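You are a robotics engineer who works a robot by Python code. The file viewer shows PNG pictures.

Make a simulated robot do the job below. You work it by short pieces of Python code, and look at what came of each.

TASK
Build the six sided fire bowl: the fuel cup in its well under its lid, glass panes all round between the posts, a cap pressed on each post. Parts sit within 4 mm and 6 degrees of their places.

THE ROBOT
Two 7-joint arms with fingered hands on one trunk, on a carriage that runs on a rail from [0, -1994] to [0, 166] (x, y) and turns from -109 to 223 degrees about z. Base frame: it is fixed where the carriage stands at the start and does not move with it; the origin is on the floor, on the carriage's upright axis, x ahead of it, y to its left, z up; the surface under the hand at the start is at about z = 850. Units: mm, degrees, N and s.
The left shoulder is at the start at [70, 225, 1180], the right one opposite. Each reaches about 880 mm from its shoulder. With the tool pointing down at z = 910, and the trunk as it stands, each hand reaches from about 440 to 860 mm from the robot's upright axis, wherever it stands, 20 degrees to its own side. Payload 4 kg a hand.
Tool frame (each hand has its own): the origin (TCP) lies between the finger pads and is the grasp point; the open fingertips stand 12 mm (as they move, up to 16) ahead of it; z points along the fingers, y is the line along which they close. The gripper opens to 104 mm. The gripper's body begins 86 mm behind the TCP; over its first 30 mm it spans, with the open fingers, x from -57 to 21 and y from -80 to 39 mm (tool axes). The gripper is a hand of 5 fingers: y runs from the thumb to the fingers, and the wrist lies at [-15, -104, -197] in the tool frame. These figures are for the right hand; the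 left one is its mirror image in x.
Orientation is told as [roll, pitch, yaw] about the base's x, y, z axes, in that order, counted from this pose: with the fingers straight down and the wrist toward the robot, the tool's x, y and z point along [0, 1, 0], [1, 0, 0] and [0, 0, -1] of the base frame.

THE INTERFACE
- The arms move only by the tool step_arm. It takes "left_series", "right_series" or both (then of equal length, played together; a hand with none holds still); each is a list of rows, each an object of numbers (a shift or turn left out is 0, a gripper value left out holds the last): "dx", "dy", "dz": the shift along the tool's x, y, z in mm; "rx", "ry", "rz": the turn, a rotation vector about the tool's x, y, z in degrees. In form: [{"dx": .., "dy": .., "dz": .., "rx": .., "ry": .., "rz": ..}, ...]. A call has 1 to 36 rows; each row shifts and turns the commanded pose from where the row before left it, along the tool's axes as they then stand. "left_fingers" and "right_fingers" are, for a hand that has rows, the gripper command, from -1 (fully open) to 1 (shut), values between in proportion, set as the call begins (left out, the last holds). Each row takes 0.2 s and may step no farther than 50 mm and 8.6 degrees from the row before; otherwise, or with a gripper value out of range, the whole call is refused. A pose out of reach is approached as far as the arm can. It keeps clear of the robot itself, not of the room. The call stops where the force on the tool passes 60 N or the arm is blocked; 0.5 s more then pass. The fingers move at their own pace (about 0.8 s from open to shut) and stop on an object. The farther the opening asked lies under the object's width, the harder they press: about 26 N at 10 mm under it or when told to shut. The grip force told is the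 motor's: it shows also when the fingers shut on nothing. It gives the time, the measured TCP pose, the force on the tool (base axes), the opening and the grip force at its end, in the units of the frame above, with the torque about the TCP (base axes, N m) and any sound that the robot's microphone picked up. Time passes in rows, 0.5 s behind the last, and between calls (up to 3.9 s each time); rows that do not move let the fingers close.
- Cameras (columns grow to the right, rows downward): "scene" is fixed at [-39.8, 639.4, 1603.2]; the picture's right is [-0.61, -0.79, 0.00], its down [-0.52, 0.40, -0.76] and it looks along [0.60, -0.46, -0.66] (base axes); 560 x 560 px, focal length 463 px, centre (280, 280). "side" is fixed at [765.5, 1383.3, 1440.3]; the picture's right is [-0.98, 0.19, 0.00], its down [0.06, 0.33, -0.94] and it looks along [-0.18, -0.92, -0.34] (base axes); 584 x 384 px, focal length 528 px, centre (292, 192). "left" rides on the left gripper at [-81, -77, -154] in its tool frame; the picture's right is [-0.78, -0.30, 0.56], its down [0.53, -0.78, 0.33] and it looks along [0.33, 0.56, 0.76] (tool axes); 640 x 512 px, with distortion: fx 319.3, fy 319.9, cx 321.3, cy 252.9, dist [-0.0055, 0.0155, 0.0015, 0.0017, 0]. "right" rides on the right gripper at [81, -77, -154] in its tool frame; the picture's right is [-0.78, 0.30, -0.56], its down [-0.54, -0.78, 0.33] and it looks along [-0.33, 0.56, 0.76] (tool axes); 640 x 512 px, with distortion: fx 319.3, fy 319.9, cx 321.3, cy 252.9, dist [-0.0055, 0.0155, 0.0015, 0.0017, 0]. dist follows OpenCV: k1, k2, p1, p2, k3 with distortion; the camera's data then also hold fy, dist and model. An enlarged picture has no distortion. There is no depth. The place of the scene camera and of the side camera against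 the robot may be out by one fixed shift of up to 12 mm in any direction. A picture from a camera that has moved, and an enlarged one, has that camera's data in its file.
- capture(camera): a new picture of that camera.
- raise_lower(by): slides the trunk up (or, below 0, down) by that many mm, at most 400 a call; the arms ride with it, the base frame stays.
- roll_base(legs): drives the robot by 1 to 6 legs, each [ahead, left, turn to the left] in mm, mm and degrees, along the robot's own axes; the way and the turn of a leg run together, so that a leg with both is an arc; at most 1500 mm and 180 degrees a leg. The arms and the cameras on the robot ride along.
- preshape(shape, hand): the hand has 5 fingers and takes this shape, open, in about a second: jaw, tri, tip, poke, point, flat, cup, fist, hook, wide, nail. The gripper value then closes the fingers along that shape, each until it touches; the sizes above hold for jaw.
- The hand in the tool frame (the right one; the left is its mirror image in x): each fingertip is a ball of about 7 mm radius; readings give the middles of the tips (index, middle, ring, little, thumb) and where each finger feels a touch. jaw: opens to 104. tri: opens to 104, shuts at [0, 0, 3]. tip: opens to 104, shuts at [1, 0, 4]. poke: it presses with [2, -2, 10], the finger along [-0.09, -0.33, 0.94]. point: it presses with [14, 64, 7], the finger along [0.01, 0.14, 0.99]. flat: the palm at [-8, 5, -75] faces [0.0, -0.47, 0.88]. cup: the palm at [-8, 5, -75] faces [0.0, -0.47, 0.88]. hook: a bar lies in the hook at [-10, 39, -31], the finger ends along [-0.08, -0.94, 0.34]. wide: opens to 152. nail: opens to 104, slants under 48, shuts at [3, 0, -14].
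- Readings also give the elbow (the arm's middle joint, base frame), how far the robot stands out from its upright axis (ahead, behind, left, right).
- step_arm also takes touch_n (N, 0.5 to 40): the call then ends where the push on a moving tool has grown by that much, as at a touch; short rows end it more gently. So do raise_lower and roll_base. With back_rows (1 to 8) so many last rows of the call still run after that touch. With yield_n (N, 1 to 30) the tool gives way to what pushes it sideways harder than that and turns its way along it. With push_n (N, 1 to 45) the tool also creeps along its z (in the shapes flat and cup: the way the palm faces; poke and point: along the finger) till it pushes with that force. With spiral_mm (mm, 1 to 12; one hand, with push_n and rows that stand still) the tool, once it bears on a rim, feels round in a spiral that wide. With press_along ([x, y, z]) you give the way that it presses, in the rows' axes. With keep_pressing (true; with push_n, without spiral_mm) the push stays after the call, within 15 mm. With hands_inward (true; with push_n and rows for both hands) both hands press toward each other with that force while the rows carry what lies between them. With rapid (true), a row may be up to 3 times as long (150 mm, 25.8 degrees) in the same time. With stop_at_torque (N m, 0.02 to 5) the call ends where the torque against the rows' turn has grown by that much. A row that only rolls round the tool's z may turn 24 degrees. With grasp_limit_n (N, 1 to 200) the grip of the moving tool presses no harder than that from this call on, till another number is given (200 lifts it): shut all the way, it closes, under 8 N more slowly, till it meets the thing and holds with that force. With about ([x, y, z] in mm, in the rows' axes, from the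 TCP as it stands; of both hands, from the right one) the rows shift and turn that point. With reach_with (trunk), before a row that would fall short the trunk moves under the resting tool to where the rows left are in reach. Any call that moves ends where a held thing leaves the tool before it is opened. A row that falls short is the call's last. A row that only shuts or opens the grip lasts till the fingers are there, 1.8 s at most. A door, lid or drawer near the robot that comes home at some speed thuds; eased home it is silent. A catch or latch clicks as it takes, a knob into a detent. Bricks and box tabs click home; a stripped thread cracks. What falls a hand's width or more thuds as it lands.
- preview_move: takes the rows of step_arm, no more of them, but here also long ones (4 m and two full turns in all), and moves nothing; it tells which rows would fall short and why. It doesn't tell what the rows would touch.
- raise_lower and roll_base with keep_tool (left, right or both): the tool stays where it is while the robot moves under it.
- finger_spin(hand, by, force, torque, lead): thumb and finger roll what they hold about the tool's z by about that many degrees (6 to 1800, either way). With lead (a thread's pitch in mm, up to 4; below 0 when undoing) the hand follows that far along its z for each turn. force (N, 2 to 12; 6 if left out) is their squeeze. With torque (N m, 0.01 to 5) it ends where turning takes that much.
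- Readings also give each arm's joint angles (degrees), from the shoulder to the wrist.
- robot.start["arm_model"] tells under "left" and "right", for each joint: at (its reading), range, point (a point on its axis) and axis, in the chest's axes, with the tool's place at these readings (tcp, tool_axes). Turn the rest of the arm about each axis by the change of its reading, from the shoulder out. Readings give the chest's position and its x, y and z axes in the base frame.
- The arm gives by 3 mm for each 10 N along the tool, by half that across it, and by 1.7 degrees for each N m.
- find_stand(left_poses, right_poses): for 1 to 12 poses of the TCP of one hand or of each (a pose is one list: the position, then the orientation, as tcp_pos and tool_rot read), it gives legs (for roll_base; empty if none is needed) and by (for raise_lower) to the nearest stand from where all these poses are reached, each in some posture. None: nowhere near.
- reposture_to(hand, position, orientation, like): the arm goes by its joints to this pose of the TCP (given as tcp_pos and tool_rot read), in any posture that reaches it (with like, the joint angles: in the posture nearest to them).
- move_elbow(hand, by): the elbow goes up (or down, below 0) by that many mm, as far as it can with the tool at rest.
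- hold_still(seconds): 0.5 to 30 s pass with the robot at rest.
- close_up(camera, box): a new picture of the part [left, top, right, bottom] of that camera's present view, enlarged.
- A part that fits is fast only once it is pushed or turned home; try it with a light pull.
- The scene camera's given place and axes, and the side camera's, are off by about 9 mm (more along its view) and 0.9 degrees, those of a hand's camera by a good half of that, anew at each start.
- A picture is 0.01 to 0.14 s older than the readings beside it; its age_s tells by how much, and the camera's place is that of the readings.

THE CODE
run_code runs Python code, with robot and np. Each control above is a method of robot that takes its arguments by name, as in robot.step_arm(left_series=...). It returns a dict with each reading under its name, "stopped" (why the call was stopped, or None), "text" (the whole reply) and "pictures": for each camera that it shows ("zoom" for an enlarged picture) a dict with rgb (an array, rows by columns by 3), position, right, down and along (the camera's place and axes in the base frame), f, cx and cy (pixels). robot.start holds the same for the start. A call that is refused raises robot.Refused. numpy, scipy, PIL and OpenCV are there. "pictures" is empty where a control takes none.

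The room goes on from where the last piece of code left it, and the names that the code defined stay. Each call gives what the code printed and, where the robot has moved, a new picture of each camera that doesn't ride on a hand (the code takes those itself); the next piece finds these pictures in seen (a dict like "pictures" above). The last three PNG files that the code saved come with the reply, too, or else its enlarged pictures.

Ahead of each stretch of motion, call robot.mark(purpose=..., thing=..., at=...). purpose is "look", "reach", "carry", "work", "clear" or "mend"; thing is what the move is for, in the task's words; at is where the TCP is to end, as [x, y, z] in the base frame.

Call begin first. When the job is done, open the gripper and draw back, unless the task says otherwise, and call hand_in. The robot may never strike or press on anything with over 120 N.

Request:
begin()

```text
The code runs in /workdir/runs/start0.
t: 0.0
left_tcp_pos: [577.5, 274.2, 1150.7]
left_tool_rot: [0.0, 0.1, 0.0]
left_force: [-0.3, 0.1, -0.1]
left_ft_torque: [-0.01, -0.02, 0.0]
left_width: 103.6
left_grasp_force: 0.1
left_shape: jaw
left_fingertips: [[-5.7, 57.9, 3.7], [11.5, 59.5, 4.0], [28.2, 60.1, -0.1], [42.4, 56.4, -18.9], [0.5, -59.4, 1.9]]
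left_joint angles: [71.8, 42.6, -31.7, 103.2, 54.9, -109.1, 34.2]
left_elbow: [319.1, 449.7, 1115.2]
right_tcp_pos: [539.2, -317.1, 1094.3]
right_tool_rot: [0.0, 0.0, 0.0]
right_force: [0.1, -0.4, -0.2]
right_ft_torque: [-0.02, -0.02, 0.01]
right_width: 103.7
right_grasp_force: 0.2
right_shape: jaw
right_fingertips: [[6.3, 57.3, 2.0], [-10.5, 58.6, 3.9], [-27.7, 58.4, 0.3], [-43.1, 57.0, -19.1], [0.0, -58.7, 1.6]]
right_joint angles: [66.5, 61.7, -39.5, 113.5, -115.0, 93.8, -141.1]
right_elbow: [229.3, -516.1, 1123.5]
trunk travel left (down, up): [-675.0, 265.0]
robot x, y, heading: [0.7, 0.9, -0.2]
stands out: [653.0, 228.0, 529.0, 2214.0]
chest position: [-0.4, -0.3, 1180.1]
chest axes: [[1.0, 0.0, 0.0], [0.0, 1.0, 0.0], [0.0, 0.0, 1.0]]
at 0 s; pictures: scene, side
```

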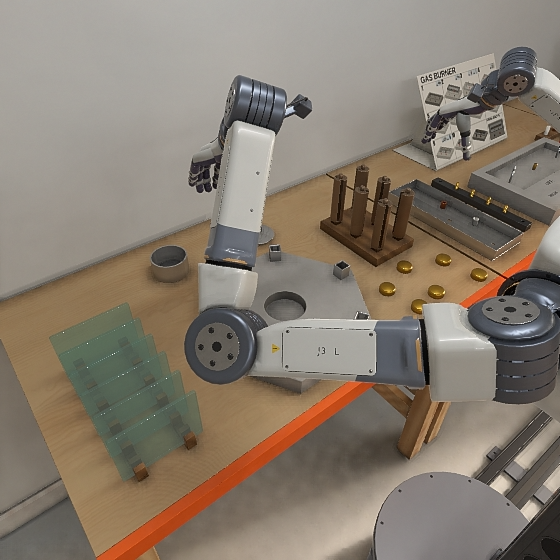

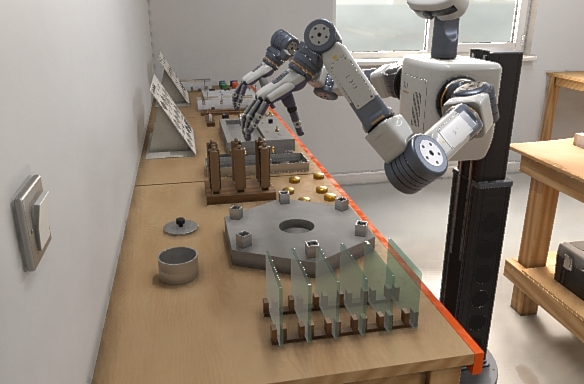

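```python
from PIL import Image
import json
print(robot.start.keys())
print(robot.start['arm_model'])
def save(p,name):
    Image.fromarray(np.asarray(p['rgb']).astype(np.uint8)).save(name)
L=robot.capture(camera='left'); R=robot.capture(camera='right')
print(L['text'])
print({k:v for k,v in L['pictures']['left'].items() if k!='rgb'})
save(L['pictures']['left'],'l0.png'); save(R['pictures']['right'],'r0.png')
z=robot.close_up(camera='side',box=[140,120,440,360]); save(z['pictures']['zoom'],'z0.png')
print({k:v for k,v in z['pictures']['zoom'].items() if k!='rgb'}, z['pictures']['zoom']['rgb'].shape)
```

```text
dict_keys(['stopped', 'text', 't', 'left_tcp_pos', 'left_tool_rot', 'left_force', 'left_ft_torque', 'left_width', 'left_grasp_force', 'left_shape', 'left_fingertips', 'left_joint angles', 'left_elbow', 'right_tcp_pos', 'right_tool_rot', 'right_force', 'right_ft_torque', 'right_width', 'right_grasp_force', 'right_shape', 'right_fingertips', 'right_joint angles', 'right_elbow', 'trunk travel left (down, up)', 'robot x, y, heading', 'stands out', 'chest position', 'chest axes', 'pictures', 'arm_model'])
{'left': {'at': [71.79, 42.65, -31.68, 103.23, 54.89, -109.07, 34.21], 'range': [[-66.0, 170.0], [-23.0, 147.0], [-147.0, 147.0], [2.0, 144.0], [-164.0, 164.0], [-115.0, 115.0], [-172.0, 172.0]], 'point': [[70.0, 155.0, 0.0], [70.0, 225.0, 0.0], [141.2, 294.1, -23.4], [319.6, 447.6, -64.2], [379.8, 404.7, 9.4], [472.9, 289.1, 168.5], [506.0, 289.1, 124.6]], 'axis': [[0.0, -1.0, 0.0], [0.3125, 0.0, 0.9499], [-0.6987, -0.6775, 0.2299], [0.3836, -0.626, -0.679], [-0.4279, 0.5311, -0.7313], [-0.4489, -0.8272, -0.338], [-0.6017, 0.0001, 0.7988]], 'slides': [False, False, False, False, False, False, False], 'tcp': [577.3, 274.1, -28.7], 'tool_axes': [[-0.0002, 1.0, -0.0002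], [1.0, 0.0002, -0.0002], [-0.0002, -0.0002, -1.0]]}, 'right': {'at': [66.47, 61.71, -39.49, 113.51, -114.97, 93.75, -141.07], 'range': [[-66.0, 170.0], [-23.0, 147.0], [-147.0, 147.0], [2.0, 144.0], [-164.0, 164.0], [-115.0, 115.0], [-172.0, 172.0]], 'point': [[70.0, -155.0, 0.0], [70.0, -225.0, 0.0], [114.3, -314.8, -19.3], [234.1, -518.4, -54.7], [308.0, -467.9, -1.1], [434.3, -331.3, 111.9], [467.4, -331.3, 68.0]], 'axis': [[0.0, -1.0, 0.0], [-0.3993, 0.0, -0.9168], [0.4345, -0.8806, -0.1892], [-0.3692, -0.3658, 0.8543], [0.5801, 0.6275, 0.5193], [-0.5024, 0.7775, -0.3784], [0.6019, 0.0003, -0.7986]], 'slides': [False, False, False, False, False, False, False], 'tcp': [538.7, -316.3, -85.3], 'tool_axes': [[-0.0007, 1.0, -0.0002], [1.0, 0.0007, 0.0001], [0.0001, -0.0002, -1.0]]}}
taken
{'position': array([ 500.3,  193.8, 1305.7]), 'right': array([-0.2949, -0.7762, -0.5572]), 'down': array([-0.7771,  0.5342, -0.3328]), 'along': array([ 0.5559,  0.3349, -0.7608]), 'f': 319.3, 'cx': 321.3, 'cy': 252.9, 'fy': 319.9, 'dist': array([-0.0055,  0.0155,  0.0015,  0.0017,  0.    ]), 'model': 'radial', 'age_s': 0.136}
{'position': array([ 765.5, 1383.3, 1440.3]), 'right': array([-0.9819,  0.1896,  0.    ]), 'down': array([ 0.0638,  0.3304, -0.9417]), 'along': array([-0.1786, -0.9246, -0.3365]), 'f': 844.0, 'cx': 295.2, 'cy': 115.2, 'age_s': 0.131} (384, 584, 3)
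at 0 s; pictures: l0.png, r0.png, z0.png
```

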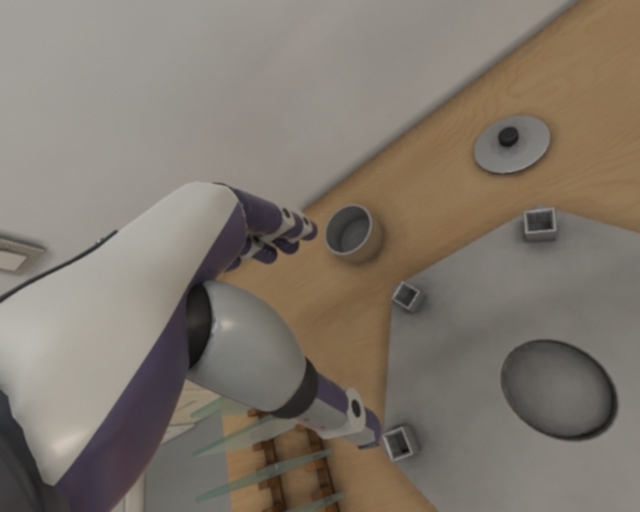

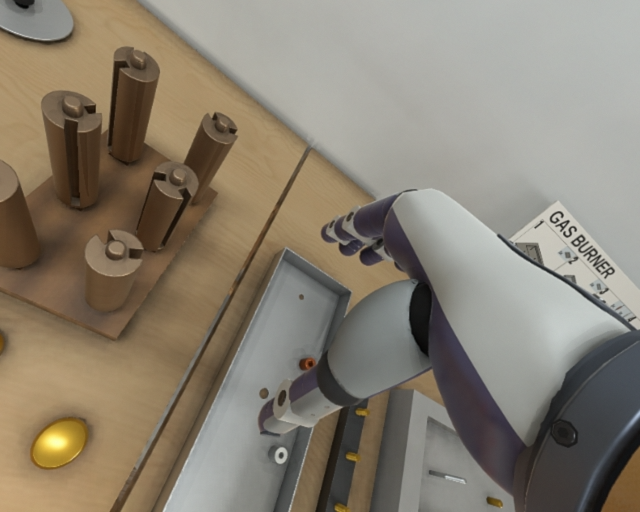

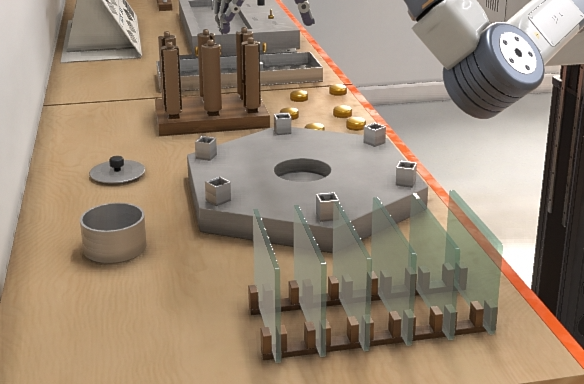

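```python
def zoom(cam,box,name):
    z=robot.close_up(camera=cam,box=box)['pictures']['zoom']; save(z,name); return z
zA=zoom('right',[0,20,260,300],'a.png')
zB=zoom('scene',[310,150,450,290],'b.png')
zC=zoom('side',[195,125,305,215],'c.png')
print(zA['rgb'].shape,zB['rgb'].shape,zC['rgb'].shape)
```

```text
(512, 640, 3) (560, 560, 3) (384, 584, 3)
at 0 s; pictures: a.png, b.png, c.png
```

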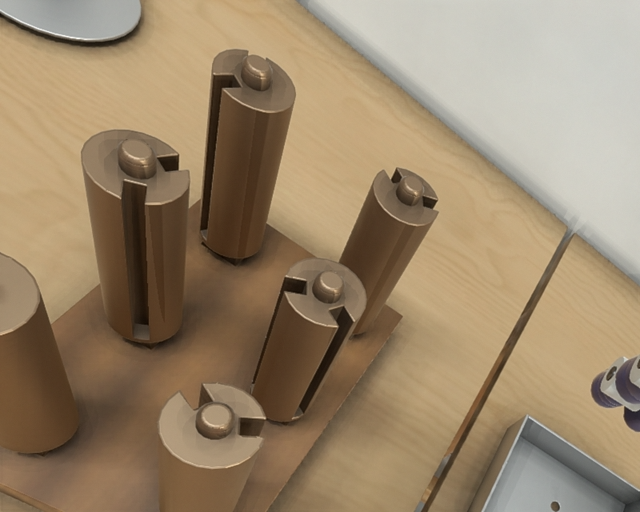

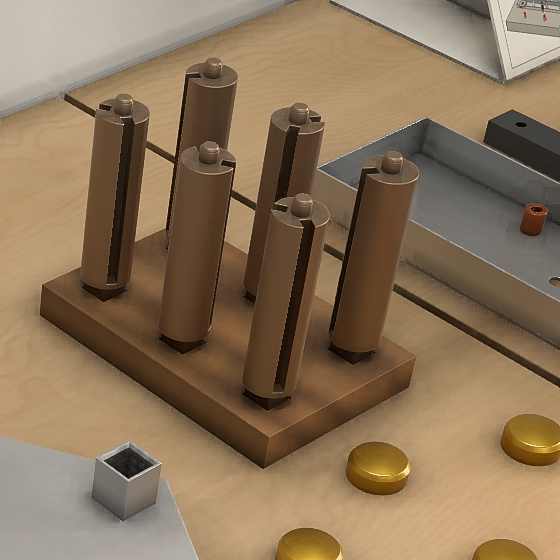

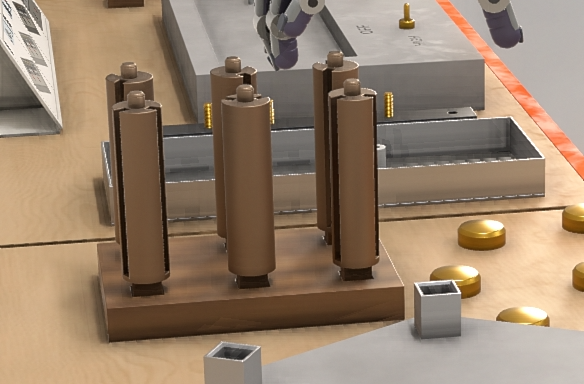

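```python
zD=zoom('side',[215,180,385,290],'a.png')
zE=zoom('side',[250,220,430,360],'b.png')
zF=zoom('scene',[30,290,230,490],'c.png')
```

```text
at 0 s; pictures: a.png, b.png, c.png
```

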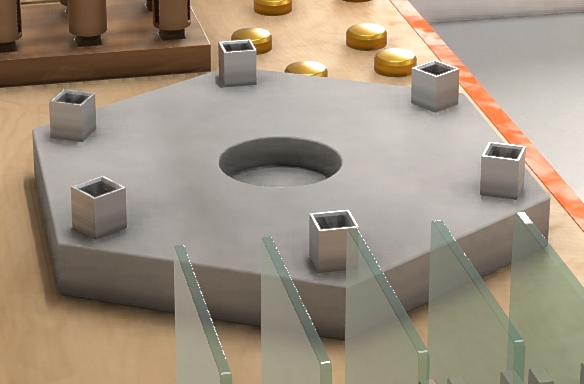

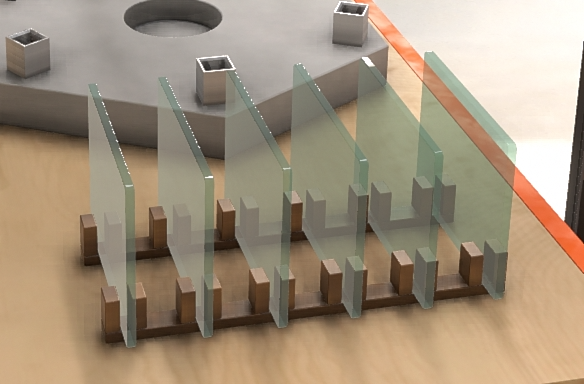

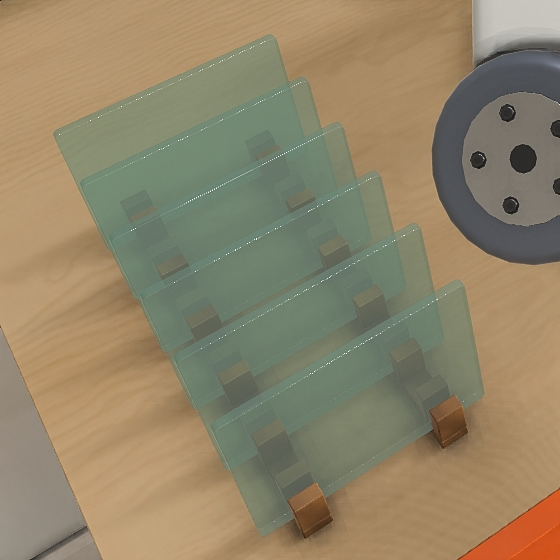

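```python
zG=zoom('left',[370,190,640,480],'a.png')
zH=zoom('left',[300,90,570,290],'b.png')
zI=zoom('scene',[120,200,400,420],'c.png')
```

```text
at 0 s; pictures: a.png, b.png, c.png
```

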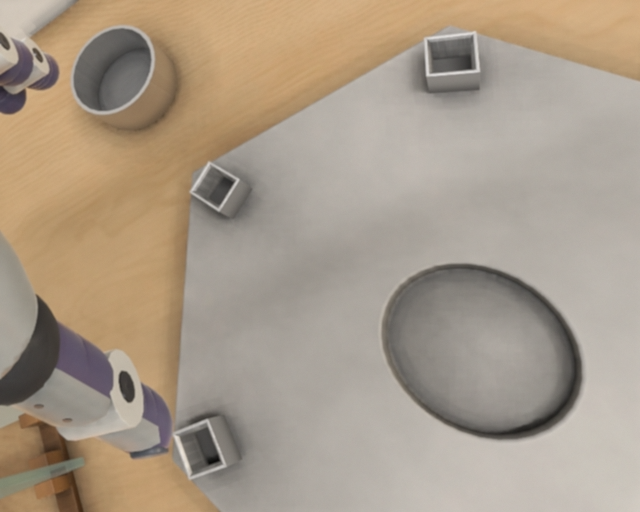

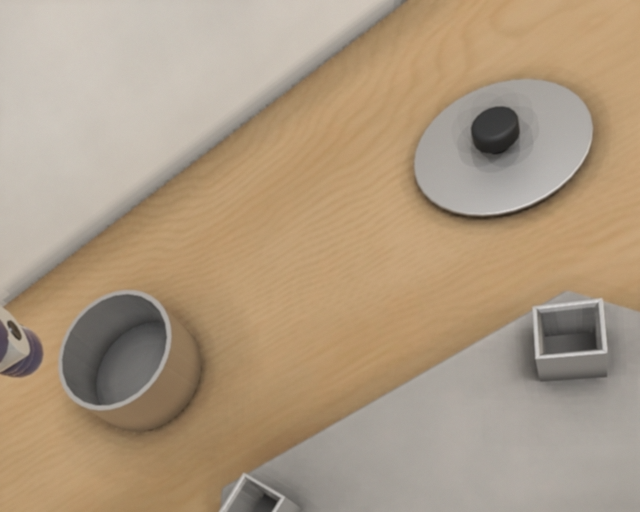

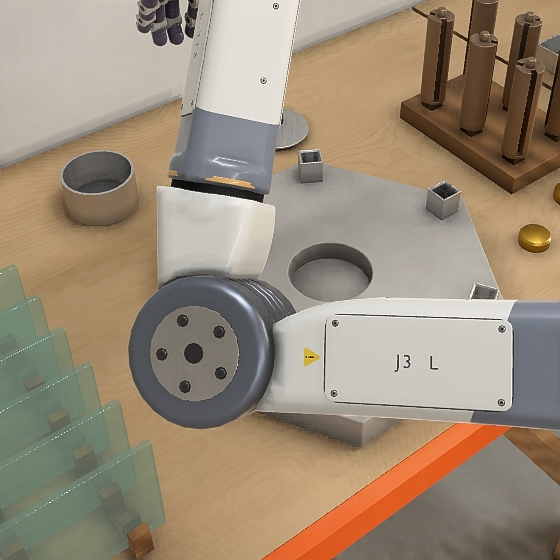

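```python
import cv2
from scipy.spatial.transform import Rotation as Rot
from scipy.optimize import least_squares
np.set_printoptions(precision=2,suppress=True,linewidth=150)
def camR(p):
    M=np.array([p['right'],p['down'],p['along']],float).T
    u,s,vt=np.linalg.svd(M); return u@vt
def proj(p,X):
    X=np.atleast_2d(np.asarray(X,float)); c=(X-np.asarray(p['position']))@camR(p)
    x=c[:,0]/c[:,2]; y=c[:,1]/c[:,2]
    if p.get('dist') is not None:
        k1,k2,p1,p2,k3=p['dist']; r2=x*x+y*y; rad=1+k1*r2+k2*r2*r2+k3*r2**3
        x,y=x*rad+2*p1*x*y+p2*(r2+2*x*x), y*rad+p1*(r2+2*y*y)+2*p2*x*y
    return np.stack([p['f']*x+p['cx'],p.get('fy',p['f'])*y+p['cy']],1)
def ray(p,uv):
    x=(uv[0]-p['cx'])/p['f']; y=(uv[1]-p['cy'])/p.get('fy',p['f'])
    if p.get('dist') is not None:
        q=cv2.undistortPoints(np.array([[[x,y]]],float),np.eye(3),np.asarray(p['dist'],float))[0,0]; x,y=q
    d=camR(p)@np.array([x,y,1.]); return np.asarray(p['position'],float),d/np.linalg.norm(d)
def onz(p,uv,z):
    o,d=ray(p,uv); return o+d*(z-o[2])/d[2]
def tri(*obs):
    A=np.zeros((3,3));b=np.zeros(3); rs=[]
    for p,uv in obs:
        o,d=ray(p,uv); M=np.eye(3)-np.outer(d,d); A+=M;b+=M@o; rs.append((M,o))
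    X=np.linalg.solve(A,b); return X,[round(float(np.linalg.norm(M@(X-o))),1) for M,o in rs]
S0=robot.start['pictures']['scene']; D0=robot.start['pictures']['side']; L0=L['pictures']['left']; R0=R['pictures']['right']
print('sock far',tri((zD,(72,94)),(zG,(451,53)),(zI,(310,154))))
print('sock farleft',tri((zD,(98,187)),(zG,(214,187))))
print('sock left',tri((zD,(332,219)),(zG,(199,447))))
print('sock right',tri((zD,(237,45)),(zI,(444,191))))
print('sock nearright',tri((zD,(435,67)),(zI,(485,292))))
print('well',tri((zD,(280,161)),(zG,(480,350)),(zI,(330,272))))
print('cup',tri((D0,(178,257)),(zH,(116,351)),(zI,(98,173))))
print('lid knob',tri((D0,(180.5,219.5)),(zH,(495,123))))
for nm,a,b,c in [('p1',(257,66),(124,99),(137,93)),('p2',(410,184),(213,62),(129,65)),('p3',(136,152),(209,146),(245,88)),('p4',(328,283),(299,107),(233,59)),('p6',(215,417),(393,156),(335,53))]:
    print(nm,tri((zA,a),(zB,b),(zC,c)))
print('p5',tri((zB,(302,198)),(zC,(352,82))))
```

```text
sock far (array([656.96, 109.97, 943.3 ]), [10.4, 13.0, 3.0])
sock farleft (array([655.35, 270.63, 937.54]), [9.5, 9.5])
sock left (array([515.14, 349.04, 941.13]), [6.2, 6.2])
sock right (array([522.16,  23.65, 941.06]), [5.9, 5.9])
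sock nearright (array([378.79, 103.74, 941.84]), [5.4, 5.4])
well (array([514.18, 191.66, 913.12]), [9.6, 9.9, 3.1])
cup (array([808.75, 311.41, 913.4 ]), [5.3, 11.8, 6.9])
lid knob (array([802.78,  52.9 , 891.42]), [10.7, 10.7])
p1 (array([ 694.68, -125.47, 1037.9 ]), [17.2, 2.8, 14.8])
p2 (array([ 695.09, -202.39, 1038.26]), [18.3, 3.9, 16.0])
p3 (array([ 620.27, -126.78, 1039.16]), [15.8, 1.7, 14.2])
p4 (array([ 619.67, -202.92, 1040.29]), [17.1, 1.5, 16.2])
p6 (array([ 545.74, -203.61, 1043.08]), [13.2, 2.2, 15.1])
p5 (array([ 554.41, -135.03, 1039.66]), [5.7, 5.7])
at 0 s; pictures: none, as the robot has not moved
```

```python
def zc(cam,c,half,name=None):
    W,H={'scene':(560,560),'side':(584,384),'left':(640,512),'right':(640,512)}[cam]
    hw=half; hh=half*H/W
    l=min(max(c[0]-hw,0),W-2*hw); t=min(max(c[1]-hh,0),H-2*hh)
    z=robot.close_up(camera=cam,box=[float(l),float(t),float(l+2*hw),float(t+2*hh)])['pictures']['zoom']
    z['cam']=cam
    if name: save(z,name)
    return z
for p,c in [(S0,'scene'),(D0,'side'),(L0,'left'),(R0,'right'),(zA,'right'),(zB,'scene'),(zC,'side'),(zD,'side'),(zE,'side'),(zF,'scene'),(zG,'left'),(zH,'left'),(zI,'scene')]: p['cam']=c
s1=zc('side',(262,215),49,'a.png'); s2=zc('side',(335,225),49,'b.png'); s3=zc('scene',(310,265),48,'c.png')
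for s in (s1,s2,s3): print({k:v for k,v in s.items() if k!='rgb'})
```

```text
{'position': array([ 765.5, 1383.3, 1440.3]), 'right': array([-0.98,  0.19,  0.  ]), 'down': array([ 0.06,  0.33, -0.94]), 'along': array([-0.18, -0.92, -0.34]), 'f': 3143.6, 'cx': 470.8, 'cy': 54.9, 'age_s': 0.131, 'cam': 'side'}
{'position': array([ 765.5, 1383.3, 1440.3]), 'right': array([-0.98,  0.19,  0.  ]), 'down': array([ 0.06,  0.33, -0.94]), 'along': array([-0.18, -0.92, -0.34]), 'f': 3143.6, 'cx': 35.8, 'cy': -4.7, 'age_s': 0.131, 'cam': 'side'}
{'position': array([ -39.8,  639.4, 1603.2]), 'right': array([-0.61, -0.79,  0.  ]), 'down': array([-0.52,  0.4 , -0.76]), 'along': array([ 0.6 , -0.46, -0.66]), 'f': 2701.9, 'cx': 105.0, 'cy': 367.5, 'age_s': 0.119, 'cam': 'scene'}
at 0 s; pictures: a.png, b.png, c.png
```

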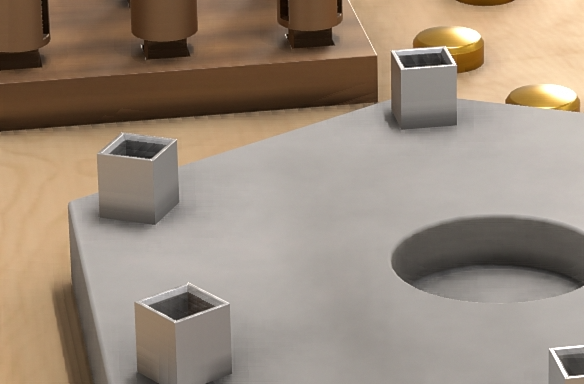

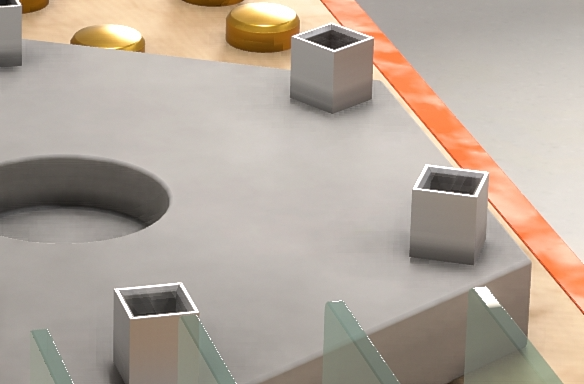

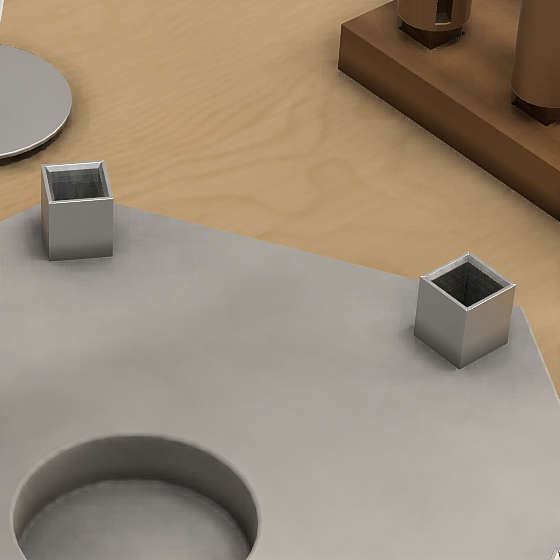

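```python
l1=zc('left',(540,224),53,'a.png'); l2=zc('left',(408,297),53,'b.png'); l3=zc('left',(400,442),53,'c.png')
for s in (l1,l2,l3): print({k:v for k,v in s.items() if k!='rgb'})
```

```text
{'position': array([ 500.3,  193.8, 1305.7]), 'right': array([-0.29, -0.78, -0.56]), 'down': array([-0.78,  0.53, -0.33]), 'along': array([ 0.56,  0.33, -0.76]), 'f': 1931.4, 'cx': -995.4, 'cy': 431.1, 'age_s': 0.136, 'cam': 'left'}
{'position': array([ 500.3,  193.8, 1305.7]), 'right': array([-0.29, -0.78, -0.56]), 'down': array([-0.78,  0.53, -0.33]), 'along': array([ 0.56,  0.33, -0.76]), 'f': 1931.4, 'cx': -203.6, 'cy': -9.9, 'age_s': 0.136, 'cam': 'left'}
{'position': array([ 500.3,  193.8, 1305.7]), 'right': array([-0.29, -0.78, -0.56]), 'down': array([-0.78,  0.53, -0.33]), 'along': array([ 0.56,  0.33, -0.76]), 'f': 1932.1, 'cx': -153.4, 'cy': -881.1, 'age_s': 0.136, 'cam': 'left'}
at 0 s; pictures: a.png, b.png, c.png
```

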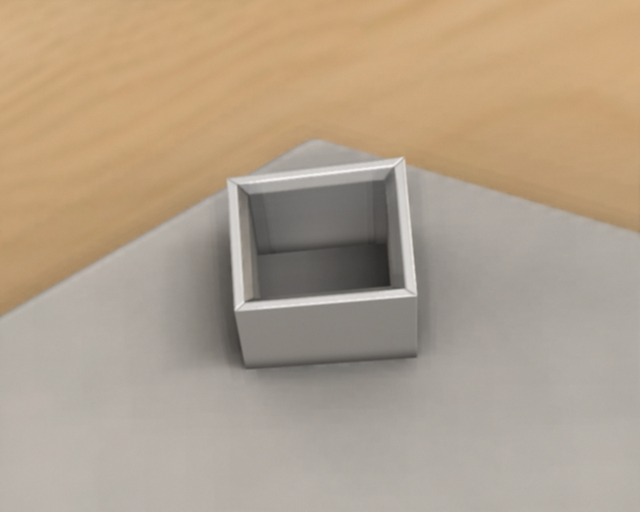

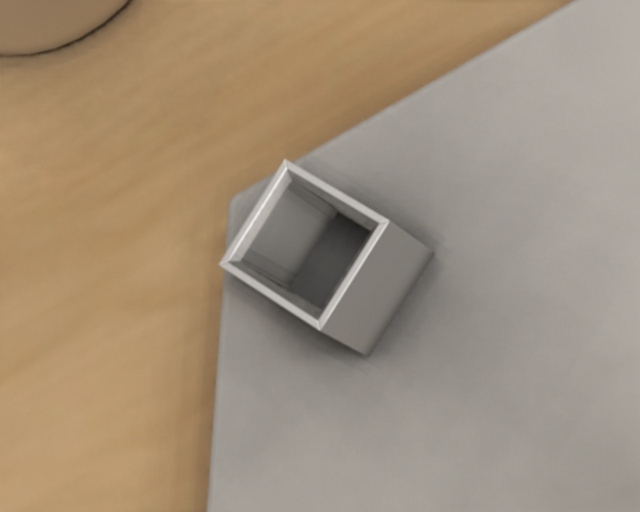

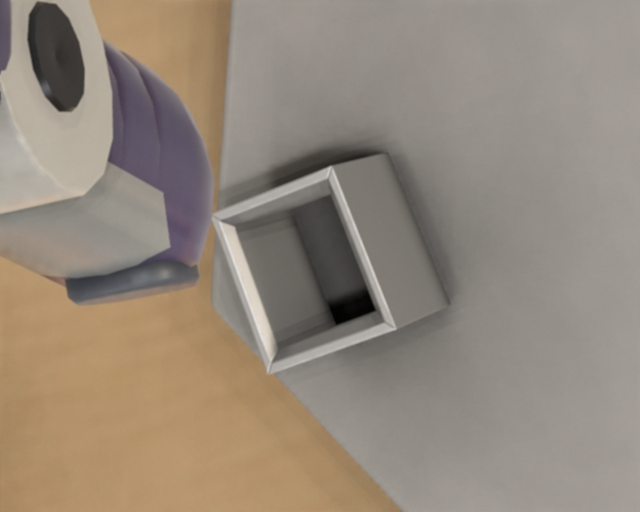

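```python
def toolR(rot):
    B=np.array([[0,1,0],[1,0,0],[0,0,-1]],float).T
    return Rot.from_euler('xyz',rot,degrees=True).as_matrix()@B
st=robot.start
tipsW={}
for h in ('left','right'):
    T=np.array(st[h+'_tcp_pos'])+np.array(st[h+'_fingertips'])@toolR(st[h+'_tool_rot']).T
    tipsW[h]=T; print(h,T); print(proj(D0,T)); print(proj(S0,T))
f1=zc('side',(272,115),49,'a.png'); f2=zc('scene',(205,170),48,'b.png'); f3=zc('scene',(450,130),48,'c.png')
for f in (f1,f2,f3):
    print(proj(f,tipsW['left']).round(0).tolist(), proj(f,tipsW['right']).round(0).tolist())
```

```text
left [[ 635.39  268.5  1146.9 ]
 [ 636.99  285.7  1146.6 ]
 [ 637.6   302.4  1150.7 ]
 [ 633.93  316.6  1169.5 ]
 [ 518.1   274.7  1148.9 ]]
[[253.72 146.09]
 [253.96 148.25]
 [254.6  148.39]
 [256.98 141.3 ]
 [306.78 143.35]]
[[215.44 198.16]
 [207.15 200.9 ]
 [198.97 201.76]
 [191.96 196.13]
 [248.35 226.32]]
right [[ 596.5 -310.8 1092.3]
 [ 597.8 -327.6 1090.4]
 [ 597.6 -344.8 1094. ]
 [ 596.2 -360.2 1113.4]
 [ 480.5 -317.1 1092.7]]
[[244.19 117.26]
 [243.27 116.83]
 [242.76 114.72]
 [242.52 108.01]
 [279.08 115.41]]
[[424.18 149.14]
 [427.93 147.85]
 [432.66 144.7 ]
 [438.68 135.94]
 [465.42 165.5 ]]
[[183.0, 377.0], [185.0, 390.0], [188.0, 391.0], [202.0, 349.0], [499.0, 361.0]] [[126.0, 205.0], [121.0, 203.0], [118.0, 190.0], [116.0, 150.0], [334.0, 194.0]]
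[[341.0, 444.0], [293.0, 460.0], [245.0, 465.0], [204.0, 432.0], [533.0, 609.0]] [[1559.0, 158.0], [1580.0, 151.0], [1608.0, 132.0], [1643.0, 81.0], [1799.0, 254.0]]
[[-1088.0, 678.0], [-1137.0, 694.0], [-1184.0, 699.0], [-1225.0, 666.0], [-896.0, 842.0]] [[129.0, 392.0], [151.0, 384.0], [179.0, 366.0], [214.0, 315.0], [370.0, 487.0]]
at 0 s; pictures: a.png, b.png, c.png
```

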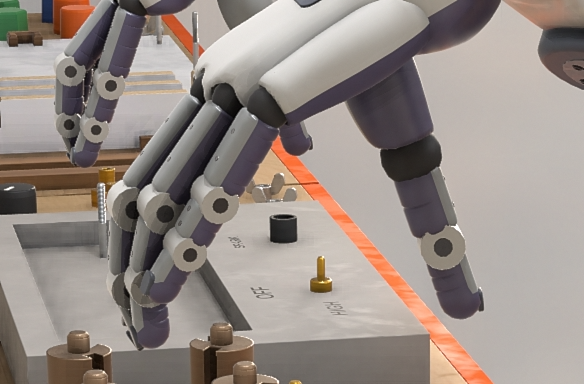

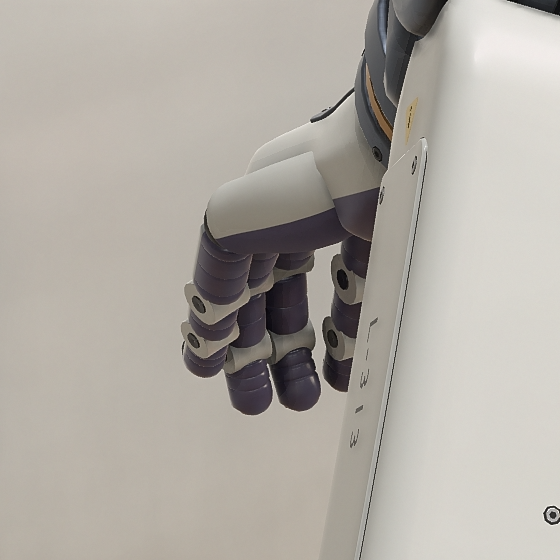

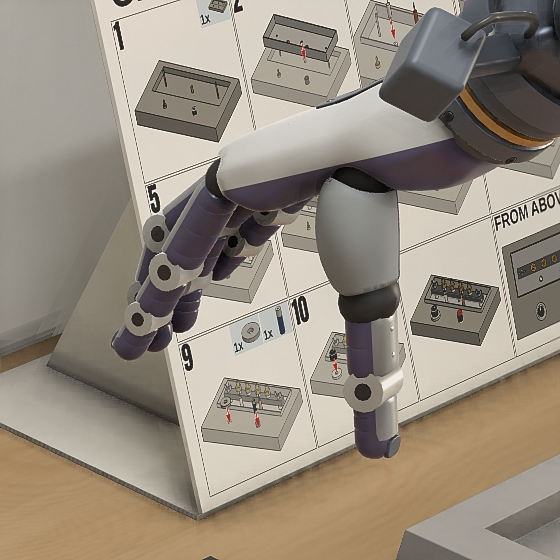

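```python
p1=zc('scene',(372,200),48,'a.png'); p2=zc('side',(238,168),49,'b.png'); p3=zc('right',(130,140),125,'c.png')
```

```text
at 0 s; pictures: a.png, b.png, c.png
```

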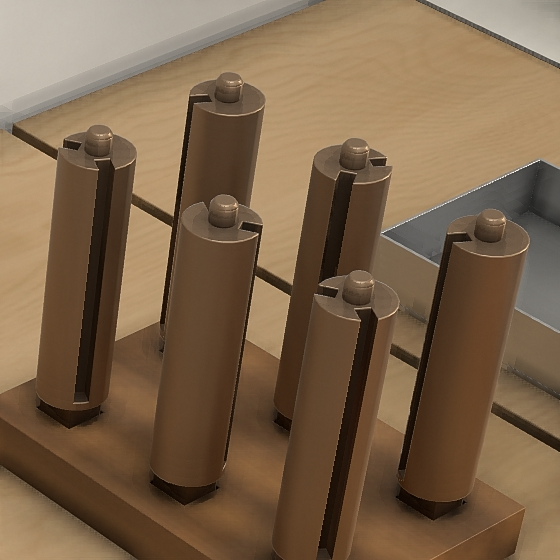

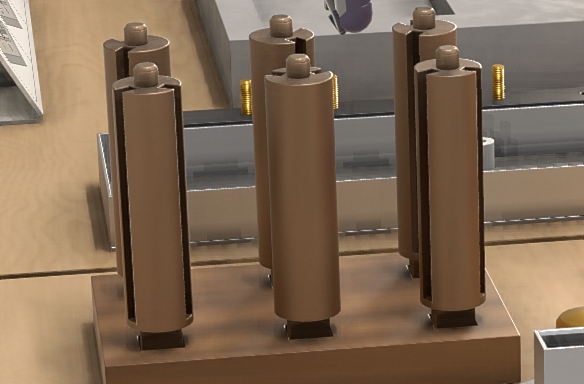

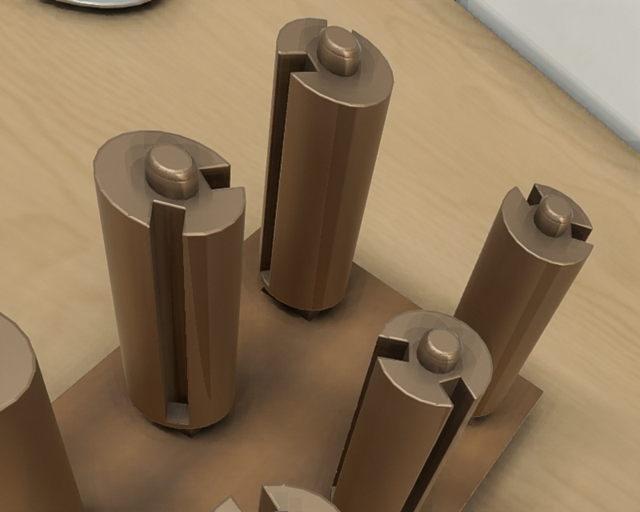

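```python
CAL={c:np.zeros(6) for c in ('scene','side','left','right')}
def cor(p,cal=None):
    c=(cal or CAL)[p['cam']]; R=camR(p); R2=R@Rot.from_rotvec(np.radians(c[3:])).as_matrix()
    q=dict(p); q['position']=np.asarray(p['position'])+R@c[:3]; q['right'],q['down'],q['along']=R2.T; return q
def sockpt(H,k,su,sv,top=1):
    cx,cy,th,Rs,a,zt,zb=H; t=np.radians(th+60*k); u=np.array([np.cos(t),np.sin(t)]); v=np.array([-u[1],u[0]])
    xy=np.array([cx,cy])+u*(Rs+su*a)+v*sv*a; return np.array([xy[0],xy[1],zt if top else zb])
SO=[]
def addS(p,k,lst):
    for uv,su,sv,top in lst: SO.append((p,k,su,sv,top,np.array(uv,float)))
addS(l1,0,[((228,179),1,1,1),((404,158),1,-1,1),((416,293),-1,-1,1),((235,310),-1,1,1),((245,367),-1,1,0),((417,356),-1,-1,0)])
addS(l2,1,[((286,159),1,-1,1),((221,264),1,1,1),((321,330),-1,1,1),((388,222),-1,-1,1),((367,355),-1,1,0),((434,253),-1,-1,0)])
addS(l3,2,[((213,216),1,-1,1),((269,374),1,1,1),((395,328),-1,1,1),((331,166),-1,-1,1),((450,304),-1,1,0),((387,153),-1,-1,0)])
addS(s1,0,[((123,133),1,-1,1),((97,154),1,1,1),((152,160),-1,1,1),((178,139),-1,-1,1),((100,217),1,1,0),((154,223),-1,1,0),((179,201),-1,-1,0)])
addS(s1,1,[((135,303),1,-1,1),((176,322),1,1,1),((230,303),-1,1,1),((189,284),-1,-1,1)])
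addS(s1,5,[((391,50),1,1,1),((447,47),1,-1,1),((456,66),-1,-1,1),((399,69),-1,1,1),((401,128),-1,1,0),((457,125),-1,-1,0)])
addS(s2,4,[((332,23),1,1,1),((374,38),1,-1,1),((333,54),-1,-1,1),((291,38),-1,1,1),((291,97),-1,1,0),((332,113),-1,-1,0),((372,97),1,-1,0)])
addS(s2,3,[((426,165),-1,1,1),((489,171),1,1,1),((477,198),1,-1,1),((412,192),-1,-1,1),((410,257),-1,-1,0),((474,263),1,-1,0)])
addS(s2,2,[((114,289),-1,-1,1),((182,283),-1,1,1),((198,311),1,1,1),((127,317),1,-1,1)])
addS(s3,0,[((42,165),1,1,1),((104,161),1,-1,1),((112,198),-1,-1,1),((48,202),-1,1,1),((50,260),-1,1,0),((113,256),-1,-1,0)])
addS(s3,5,[((468,253),1,1,1),((515,285),1,-1,1),((467,312),-1,-1,1),((420,278),-1,1,1),((414,333),-1,1,0),((460,367),-1,-1,0),((508,340),1,-1,0)])
FO=[] # free points
def addF(n,p,uv,s=1.5): FO.append((n,p,np.array(uv,float),s))
for n,uv in zip(['P1','P2','P3','P4','P5','P6'],[(98,131),(229,78),(224,201),(355,144),(359,277),(491,215)]): addF(n,p1,uv)
for n,uv in zip(['P1','P2','P3','P4','P5','P6'],[(146,66),(135,25),(298,57),(280,17),(447,49),(424,10)]): addF(n,p2,uv)
for n,uv in zip(['P1','P2','P3','P4'],[(341,39),(556,208),(168,157),(441,343)]): addF(n,p3,uv,2)
addF('P6',zA,(216,417),2)
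addF('cup',zH,(116,351)); addF('cup',zI,(98,173)); addF('cup',D0,(178,257),0.7)
addF('knob',zH,(495,123)); addF('knob',D0,(180.5,219.5),0.7)
KO=[(f1,tipsW['left'][4],(459,298),4),(f1,tipsW['right'][4],(297,141),4),(f1,tipsW['left'][2],(151,331),4),
    (f2,tipsW['left'][0],(337,372),4),(f2,tipsW['left'][1],(297,390),4),(f2,tipsW['left'][2],(250,394),4),(f2,tipsW['left'][3],(203,358),4),
    (f3,tipsW['right'][0],(129,343),4),(f3,tipsW['right'][4],(371,443),4)]
HEX=np.array([515,187,-30,160,13,935,910.])
PT={}
def BA(verbose=True):
    global HEX
    cams=list(CAL); names=sorted({f[0] for f in FO})
    for n in names:
        if n not in PT: PT[n]=tri(*[(cor(p),uv) for m,p,uv,s in FO if m==n])[0]
    def unpack(x):
        cal={c:x[6*i:6*i+6] for i,c in enumerate(cams)}; H=x[24:31]; pts={n:x[31+3*i:34+3*i] for i,n in enumerate(names)}; return cal,H,pts
    def res(x,parts=False):
        cal,H,pts=unpack(x); cc={}
        def C(p):
            if id(p) not in cc: cc[id(p)]=cor(p,cal)
            return cc[id(p)]
        a=[(proj(C(p),sockpt(H,k,su,sv,top))[0]-uv)/1.2 for p,k,su,sv,top,uv in SO]
        b=[(proj(C(p),pts[n])[0]-uv)/s for n,p,uv,s in FO]
        c=[(proj(C(p),X)[0]-uv)/s for p,X,uv,s in KO]
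        pr=[cal[k]/(np.array([12,12,14,.7,.7,.7]) if k in('scene','side') else np.array([3,3,4,.35,.35,.35])) for k in cams]
        if parts: return a,b,c
        return np.concatenate(a+b+c+pr)
    x0=np.concatenate([CAL[c] for c in cams]+[HEX]+[PT[n] for n in names])
    r=least_squares(res,x0,loss='soft_l1',f_scale=2); cal,H,pts=unpack(r.x); CAL.update({k:v.copy() for k,v in cal.items()}); HEX=H.copy(); PT.update(pts)
    cov=np.linalg.inv(r.jac.T@r.jac); sd=np.sqrt(np.diag(cov))
    if verbose:
        for i,c in enumerate(cams): print(c,CAL[c],'+-',sd[6*i:6*i+6])
        print('HEX',HEX,'+-',sd[24:31])
        for n in names: print(n,PT[n])
        a,b,c=res(r.x,True); print('rms',[np.sqrt(np.mean(np.square(v))) for v in (a,b,c)]); print(np.array(c).T)
BA()
```

```text
scene [-5.3  18.01  2.52 -0.21  0.35 -0.35] +- [4.85 3.05 3.78 0.17 0.27 0.11]
side [-0.53 10.07 -4.1  -0.62  0.69  0.42] +- [3.51 1.45 6.06 0.05 0.15 0.07]
left [ 0.28 -0.84  7.84 -0.66 -0.19 -0.16] +- [1.47 1.32 1.05 0.16 0.15 0.14]
right [ 3.71  2.11 -0.   -0.01  0.29 -0.19] +- [2.29 1.68 2.24 0.3  0.35 0.29]
HEX [509.51 196.76 -30.04 165.29  13.06 919.43 890.27] +- [0.82 1.11 0.16 0.78 0.07 1.33 1.46]
P1 [ 689.98 -122.92 1020.65]
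P2 [ 689.62 -202.54 1020.88]
P3 [ 614.66 -122.69 1021.03]
P4 [ 614.65 -202.65 1020.91]
P5 [ 539.8  -123.23 1020.57]
P6 [ 539.83 -203.14 1020.74]
cup [803.51 318.79 895.53]
knob [797.74  62.13 877.11]
rms [np.float64(0.7694478975924312), np.float64(0.2944178236332489), np.float64(0.6353515941586394)]
[[ 0.23 -0.88 -0.29  1.34 -0.81 -1.02  0.59  0.55  0.16]
 [ 0.57  0.55  0.02  0.52 -0.17 -0.17  0.14  0.2  -1.09]]
at 0 s; pictures: none, as the robot has not moved
```

```python
c1=zc('side',(178,250),62,'a.png'); c2=zc('scene',(169,263),47,'b.png'); c3=zc('left',(355,235),53,'c.png')
```

```text
at 0 s; pictures: a.png, b.png, c.png
```

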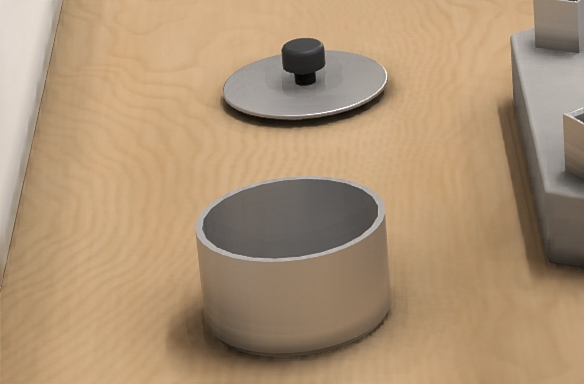

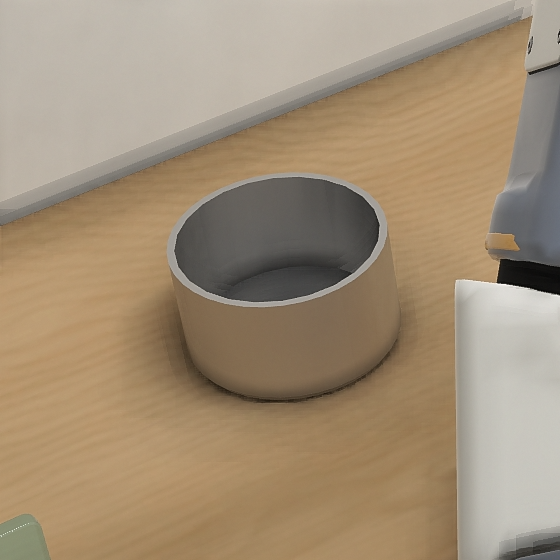

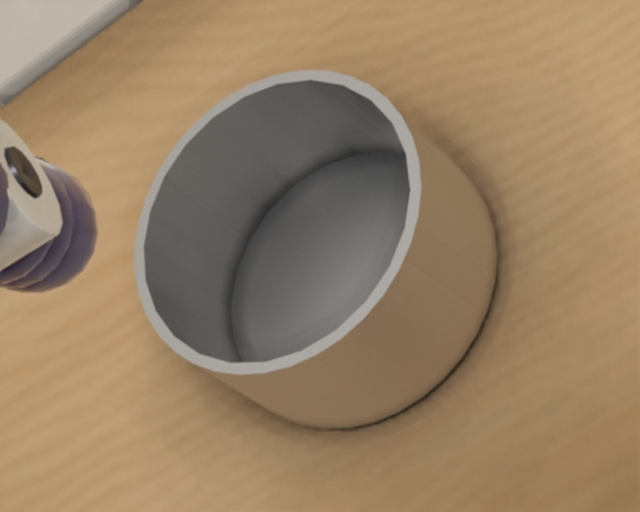

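```python
c4=zc('side',(182,226),49,'a.png'); c5=zc('left',(512,143),53,'b.png'); c6=zc('scene',(432,285),60,'c.png')
```

```text
at 0 s; pictures: a.png, b.png, c.png
```

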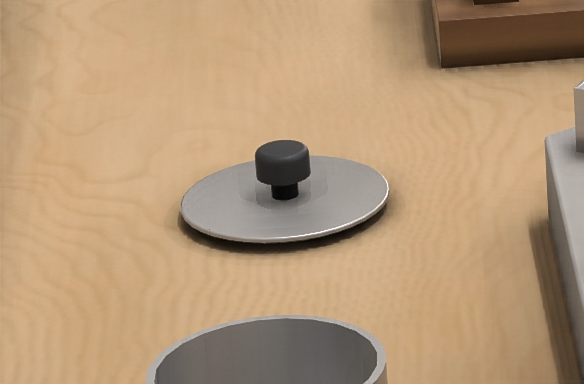

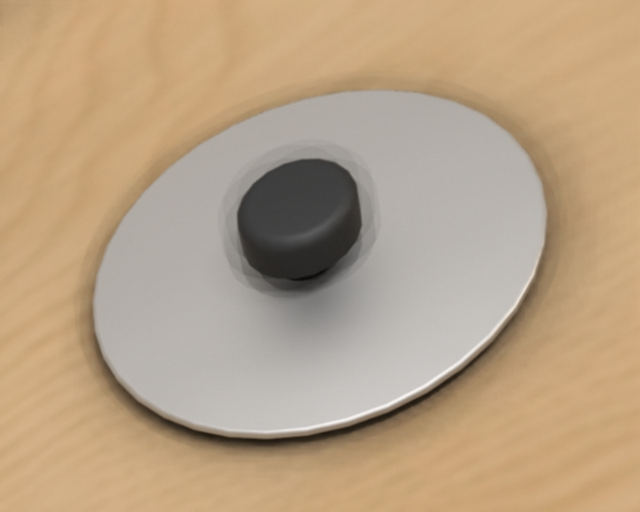

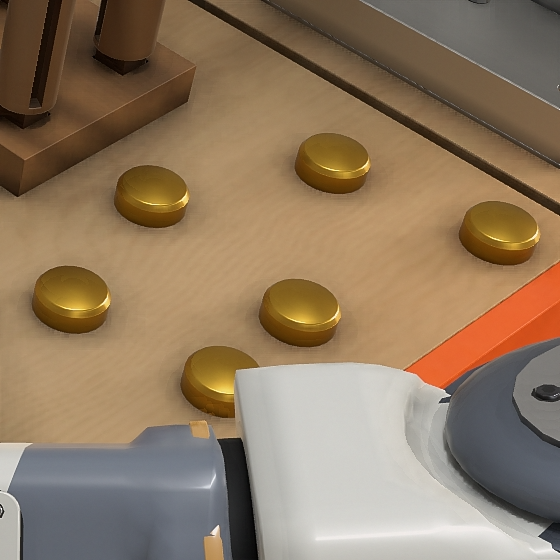

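```python
def fitcirc(obs,x0,fixz=None,show=True):
    # obs: list of (picture, [uv...]); horizontal circle cx,cy,z,r
    cs=[(cor(p),np.array(u,float)) for p,u in obs]
    def res(x):
        t=np.linspace(0,2*np.pi,721); z=x[2] if fixz is None else fixz
        P=np.stack([x[0]+x[3]*np.cos(t),x[1]+x[3]*np.sin(t),0*t+z],1); out=[]
        for p,U in cs:
            q=proj(p,P); d=np.diff(q,axis=0); n=np.stack([-d[:,1],d[:,0]],1); n/=np.linalg.norm(n,axis=1)[:,None]; m=(q[1:]+q[:-1])/2
            for u in U:
                i=np.argmin(((m-u)**2).sum(1)); out.append((u-m[i])@n[i])
        if fixz is not None: out.append(x[2]-fixz)
        return np.array(out)
    r=least_squares(res,x0,diff_step=None,x_scale=1.0)
    if show: print(r.x,'res',r.fun.round(1))
    return r.x
print('cup rim');cup=fitcirc([(c3,[(310,70),(421,190),(250,374),(135,255),(190,130),(380,298),(380,94),(160,333)]),(c2,[(167,252),(388,226),(300,173),(255,306)]),(c1,[(196,231),(386,206),(315,177),(267,263)])],[803,319,895,38])
print('cup bottom');fitcirc([(c3,[(497,255),(340,429),(440,383)]),(c2,[(280,399),(370,371)]),(c1,[(275,353),(360,334)])],[803,319,851,38])
print('lid');lid=fitcirc([(c5,[(380,90),(547,215),(94,310),(255,433),(190,152),(440,378)]),(c4,[(180,206),(389,187),(335,155),(260,239)])],[798,62,856,42])
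print('well');well=fitcirc([(s3,[(135,433),(10,520),(262,518),(50,461),(225,463)]),(s1,[(391,262),(500,215),(490,301)]),(s2,[(172,199),(70,155),(62,242)]),(zG,[(380,330),(583,372),(460,263),(505,439)])],[510,197,890,42])
print('well floor');fitcirc([(s3,[(135,479),(60,502),(205,505)]),(s1,[(500,265)]),(s2,[(65,205)])],[510,197,870,42])
print('knob top',tri((cor(c4),(282,148)),(cor(c5),(296,199))), 'knob width',(310-255)/c4['f']*np.linalg.norm(PT['knob']-cor(c4)['position']))
print('knob bottom front', onz(cor(c4),(283,184),866), 'stem',onz(cor(c4),(285,199),857))
for uv in [(0,222),(250,125),(500,25)]: print('wall foot',onz(cor(c2),uv,850))
for uv in [(0,283),(50,20)]: print('wall foot',onz(cor(c1),uv,850))
for uv in [(151,186),(333,153),(500,221),(71,287),(300,299),(221,367)]: print('cap',onz(cor(c6),uv,862))
```

```text
cup rim
[803.71 319.28 899.16  43.36] res [ 0.8  0.1  0.1  0.6 -0.4 -0.9 -0.7 -1.4  0.7  0.6 -0.2 -0.6 -0.5  2.  -0.5  1.4]
cup bottom
[803.04 319.19 851.62  42.82] res [ 0.1  0.1 -0.7  1.2  0.7 -0.  -1.2]
lid
[797.4   62.81 856.22  45.82] res [-0.8  0.3  0.1 -0.3 -0.5 -0.5  1.1  0.2  1.8  0.9]
well
[508.96 196.73 889.23  45.54] res [ 0.4  2.3  3.1 -3.6 -1.3  0.8  0.2 -1.5  0.6  0.6 -1.   1.2 -1.5  0.2 -2.5]
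well floor
[514.23 194.02 869.77  34.97] res [-0.   0.   0.  -0.2  0.2]
knob top (array([797.3 ,  62.78, 879.33]), [0.1, 0.1]) knob width 25.191138916782254
knob bottom front [797.89  72.54 866.  ] stem [797.65  68.72 857.  ]
wall foot [946.78 386.   850.  ]
wall foot [945.94 267.01 850.  ]
wall foot [947.21 135.2  850.  ]
wall foot [945.41 261.74 850.  ]
wall foot [949.84 -78.46 850.  ]
cap [ 464.19 -145.52  862.  ]
cap [ 422.96 -246.23  862.  ]
cap [ 333.96 -268.83  862.  ]
cap [435.26 -51.12 862.  ]
cap [ 359.28 -135.84  862.  ]
cap [351.59 -65.41 862.  ]
at 0 s; pictures: none, as the robot has not moved
```

```python
ST=dict(robot.start)
def upd(r):
    global ST
    for k,v in r.items():
        if k not in('pictures',): ST[k]=v
    return r
def pose(h): return np.array(list(ST[h+'_tcp_pos'])+list(ST[h+'_tool_rot']),float)
def plan(q0,wps,v=42,w=7.5,blend=45,acc=0.35):
    Q=[np.array(q0,float)]; V=[]
    for wp in wps:
        wp=list(wp); q=np.array(wp[:6],float); V.append(wp[6] if len(wp)>6 else v); Q.append(q)
    D=[];DV=[]; n=len(Q)-1; Ls=[max(np.linalg.norm(Q[i+1][:3]-Q[i][:3]),1e-6) for i in range(n)]
    cur=Q[0]
    for i in range(n):
        if i<n-1:
            b0=min(blend,Ls[i]*0.5); b1=min(blend,Ls[i+1]*0.5)
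            A=Q[i+1]+(Q[i]-Q[i+1])*b0/Ls[i]; B=Q[i+1]+(Q[i+2]-Q[i+1])*b1/Ls[i+1]
        else: A=Q[i+1]
        for t in np.linspace(0,1,80,endpoint=False): D.append(cur+(A-cur)*t); DV.append(V[i])
        if i<n-1:
            for t in np.linspace(0,1,40,endpoint=False): D.append((1-t)**2*A+2*t*(1-t)*Q[i+1]+t*t*B); DV.append(V[i]*(1-t)+V[i+1]*t)
            cur=B
    D.append(Q[-1]); D=np.array(D); DV=np.array(DV); d=np.diff(D,axis=0)
    dp=np.linalg.norm(d[:,:3],axis=1); dr=np.linalg.norm(d[:,3:],axis=1)
    ds=np.maximum(np.maximum(dp/42.,dr/w),1e-9); lim=np.minimum(1,ds/np.maximum(dp/DV,1e-12)) 
    u=np.minimum(np.r_[lim,lim[-1]],np.r_[lim[0],lim]); u[0]=min(u[0],0.06); u[-1]=min(u[-1],0.03)
    for i in range(len(ds)): u[i+1]=min(u[i+1],np.sqrt(u[i]**2+2*acc*ds[i]))
    for i in range(len(ds)-1,-1,-1): u[i]=min(u[i],np.sqrt(u[i+1]**2+2*acc*0.8*ds[i]))
    T=np.r_[0,np.cumsum(ds/((u[1:]+u[:-1])/2))]; N=max(1,int(np.ceil(T[-1]-0.05)))
    ts=np.linspace(0,T[-1],N+1); return np.stack([np.interp(ts,T,D[:,j]) for j in range(6)],1)
def torows(Qs):
    rows=[]
    for a,b in zip(Qs[:-1],Qs[1:]):
        Ra,Rb=toolR(a[3:]),toolR(b[3:]); d=Ra.T@(b[:3]-a[:3]); r=np.degrees(Rot.from_matrix(Ra.T@Rb).as_rotvec())
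        rows.append(dict(zip(('dx','dy','dz','rx','ry','rz'),[round(float(x),3) for x in np.r_[d,r]])))
    return rows
def brief(h,r=None):
    r=r or ST
    print(h,'t',r.get('t'),'pose',pose(h),'F',r[h+'_force'],'T',r[h+'_ft_torque'],'w',r[h+'_width'],'g',r[h+'_grasp_force'],'elb',r[h+'_elbow'],'J',r[h+'_joint angles'],'stop',r.get('stopped'))
    known=('t:','left_','right_','trunk travel','robot x','stands out','chest')
    for l in r['text'].split('\n'):
        if l and (not l.startswith(known) or 'touch' in l.split(':')[0] or 'mean' in l.split(':')[0]): print('   |',l)
def go(h,wps,f=None,tail=0,pk={},q0=None,**kw):
    rows=torows(plan(pose(h) if q0 is None else q0,wps,**pk))+[{'dx':0}]*tail
    assert len(rows)<=36,len(rows)
    a={h+'_series':rows}; 
    if f is not None: a[h+'_fingers']=f
    r=upd(robot.step_arm(**a,**kw)); brief(h,r); return r
def prev(h,wps,q0=None):
    Qs=[pose(h)]+[np.array(w[:6],float) for w in wps]
    r=robot.preview_move(**{h+'_series':torows(np.array(Qs))}); print(r['text']); return r
def fw(wmm): return float(np.clip(1-2*wmm/104.,-1,1))
print(len(plan(pose('left'),[[790,317,990,0,0,5],[803,317,950,0,0,5]])))
prev('left',[[803,317,960,0,0,5],[803,317,892,0,0,5],[803,317,960,0,0,5],[509,195,960,0,0,0],[509,195,905,0,0,0],[509,195,960,0,0,0],[797,61,930,0,0,-14],[797,61,876,0,0,-14]])
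```

```text
12
every row is in reach
left fingertips at the last pose, as now bent (base frame): [[852.0, 41.0, 874.0], [857.0, 57.0, 873.0], [862.0, 74.0, 877.0], [863.0, 89.0, 896.0], [740.0, 75.0, 875.0]]
at 0 s; pictures: scene, side
```

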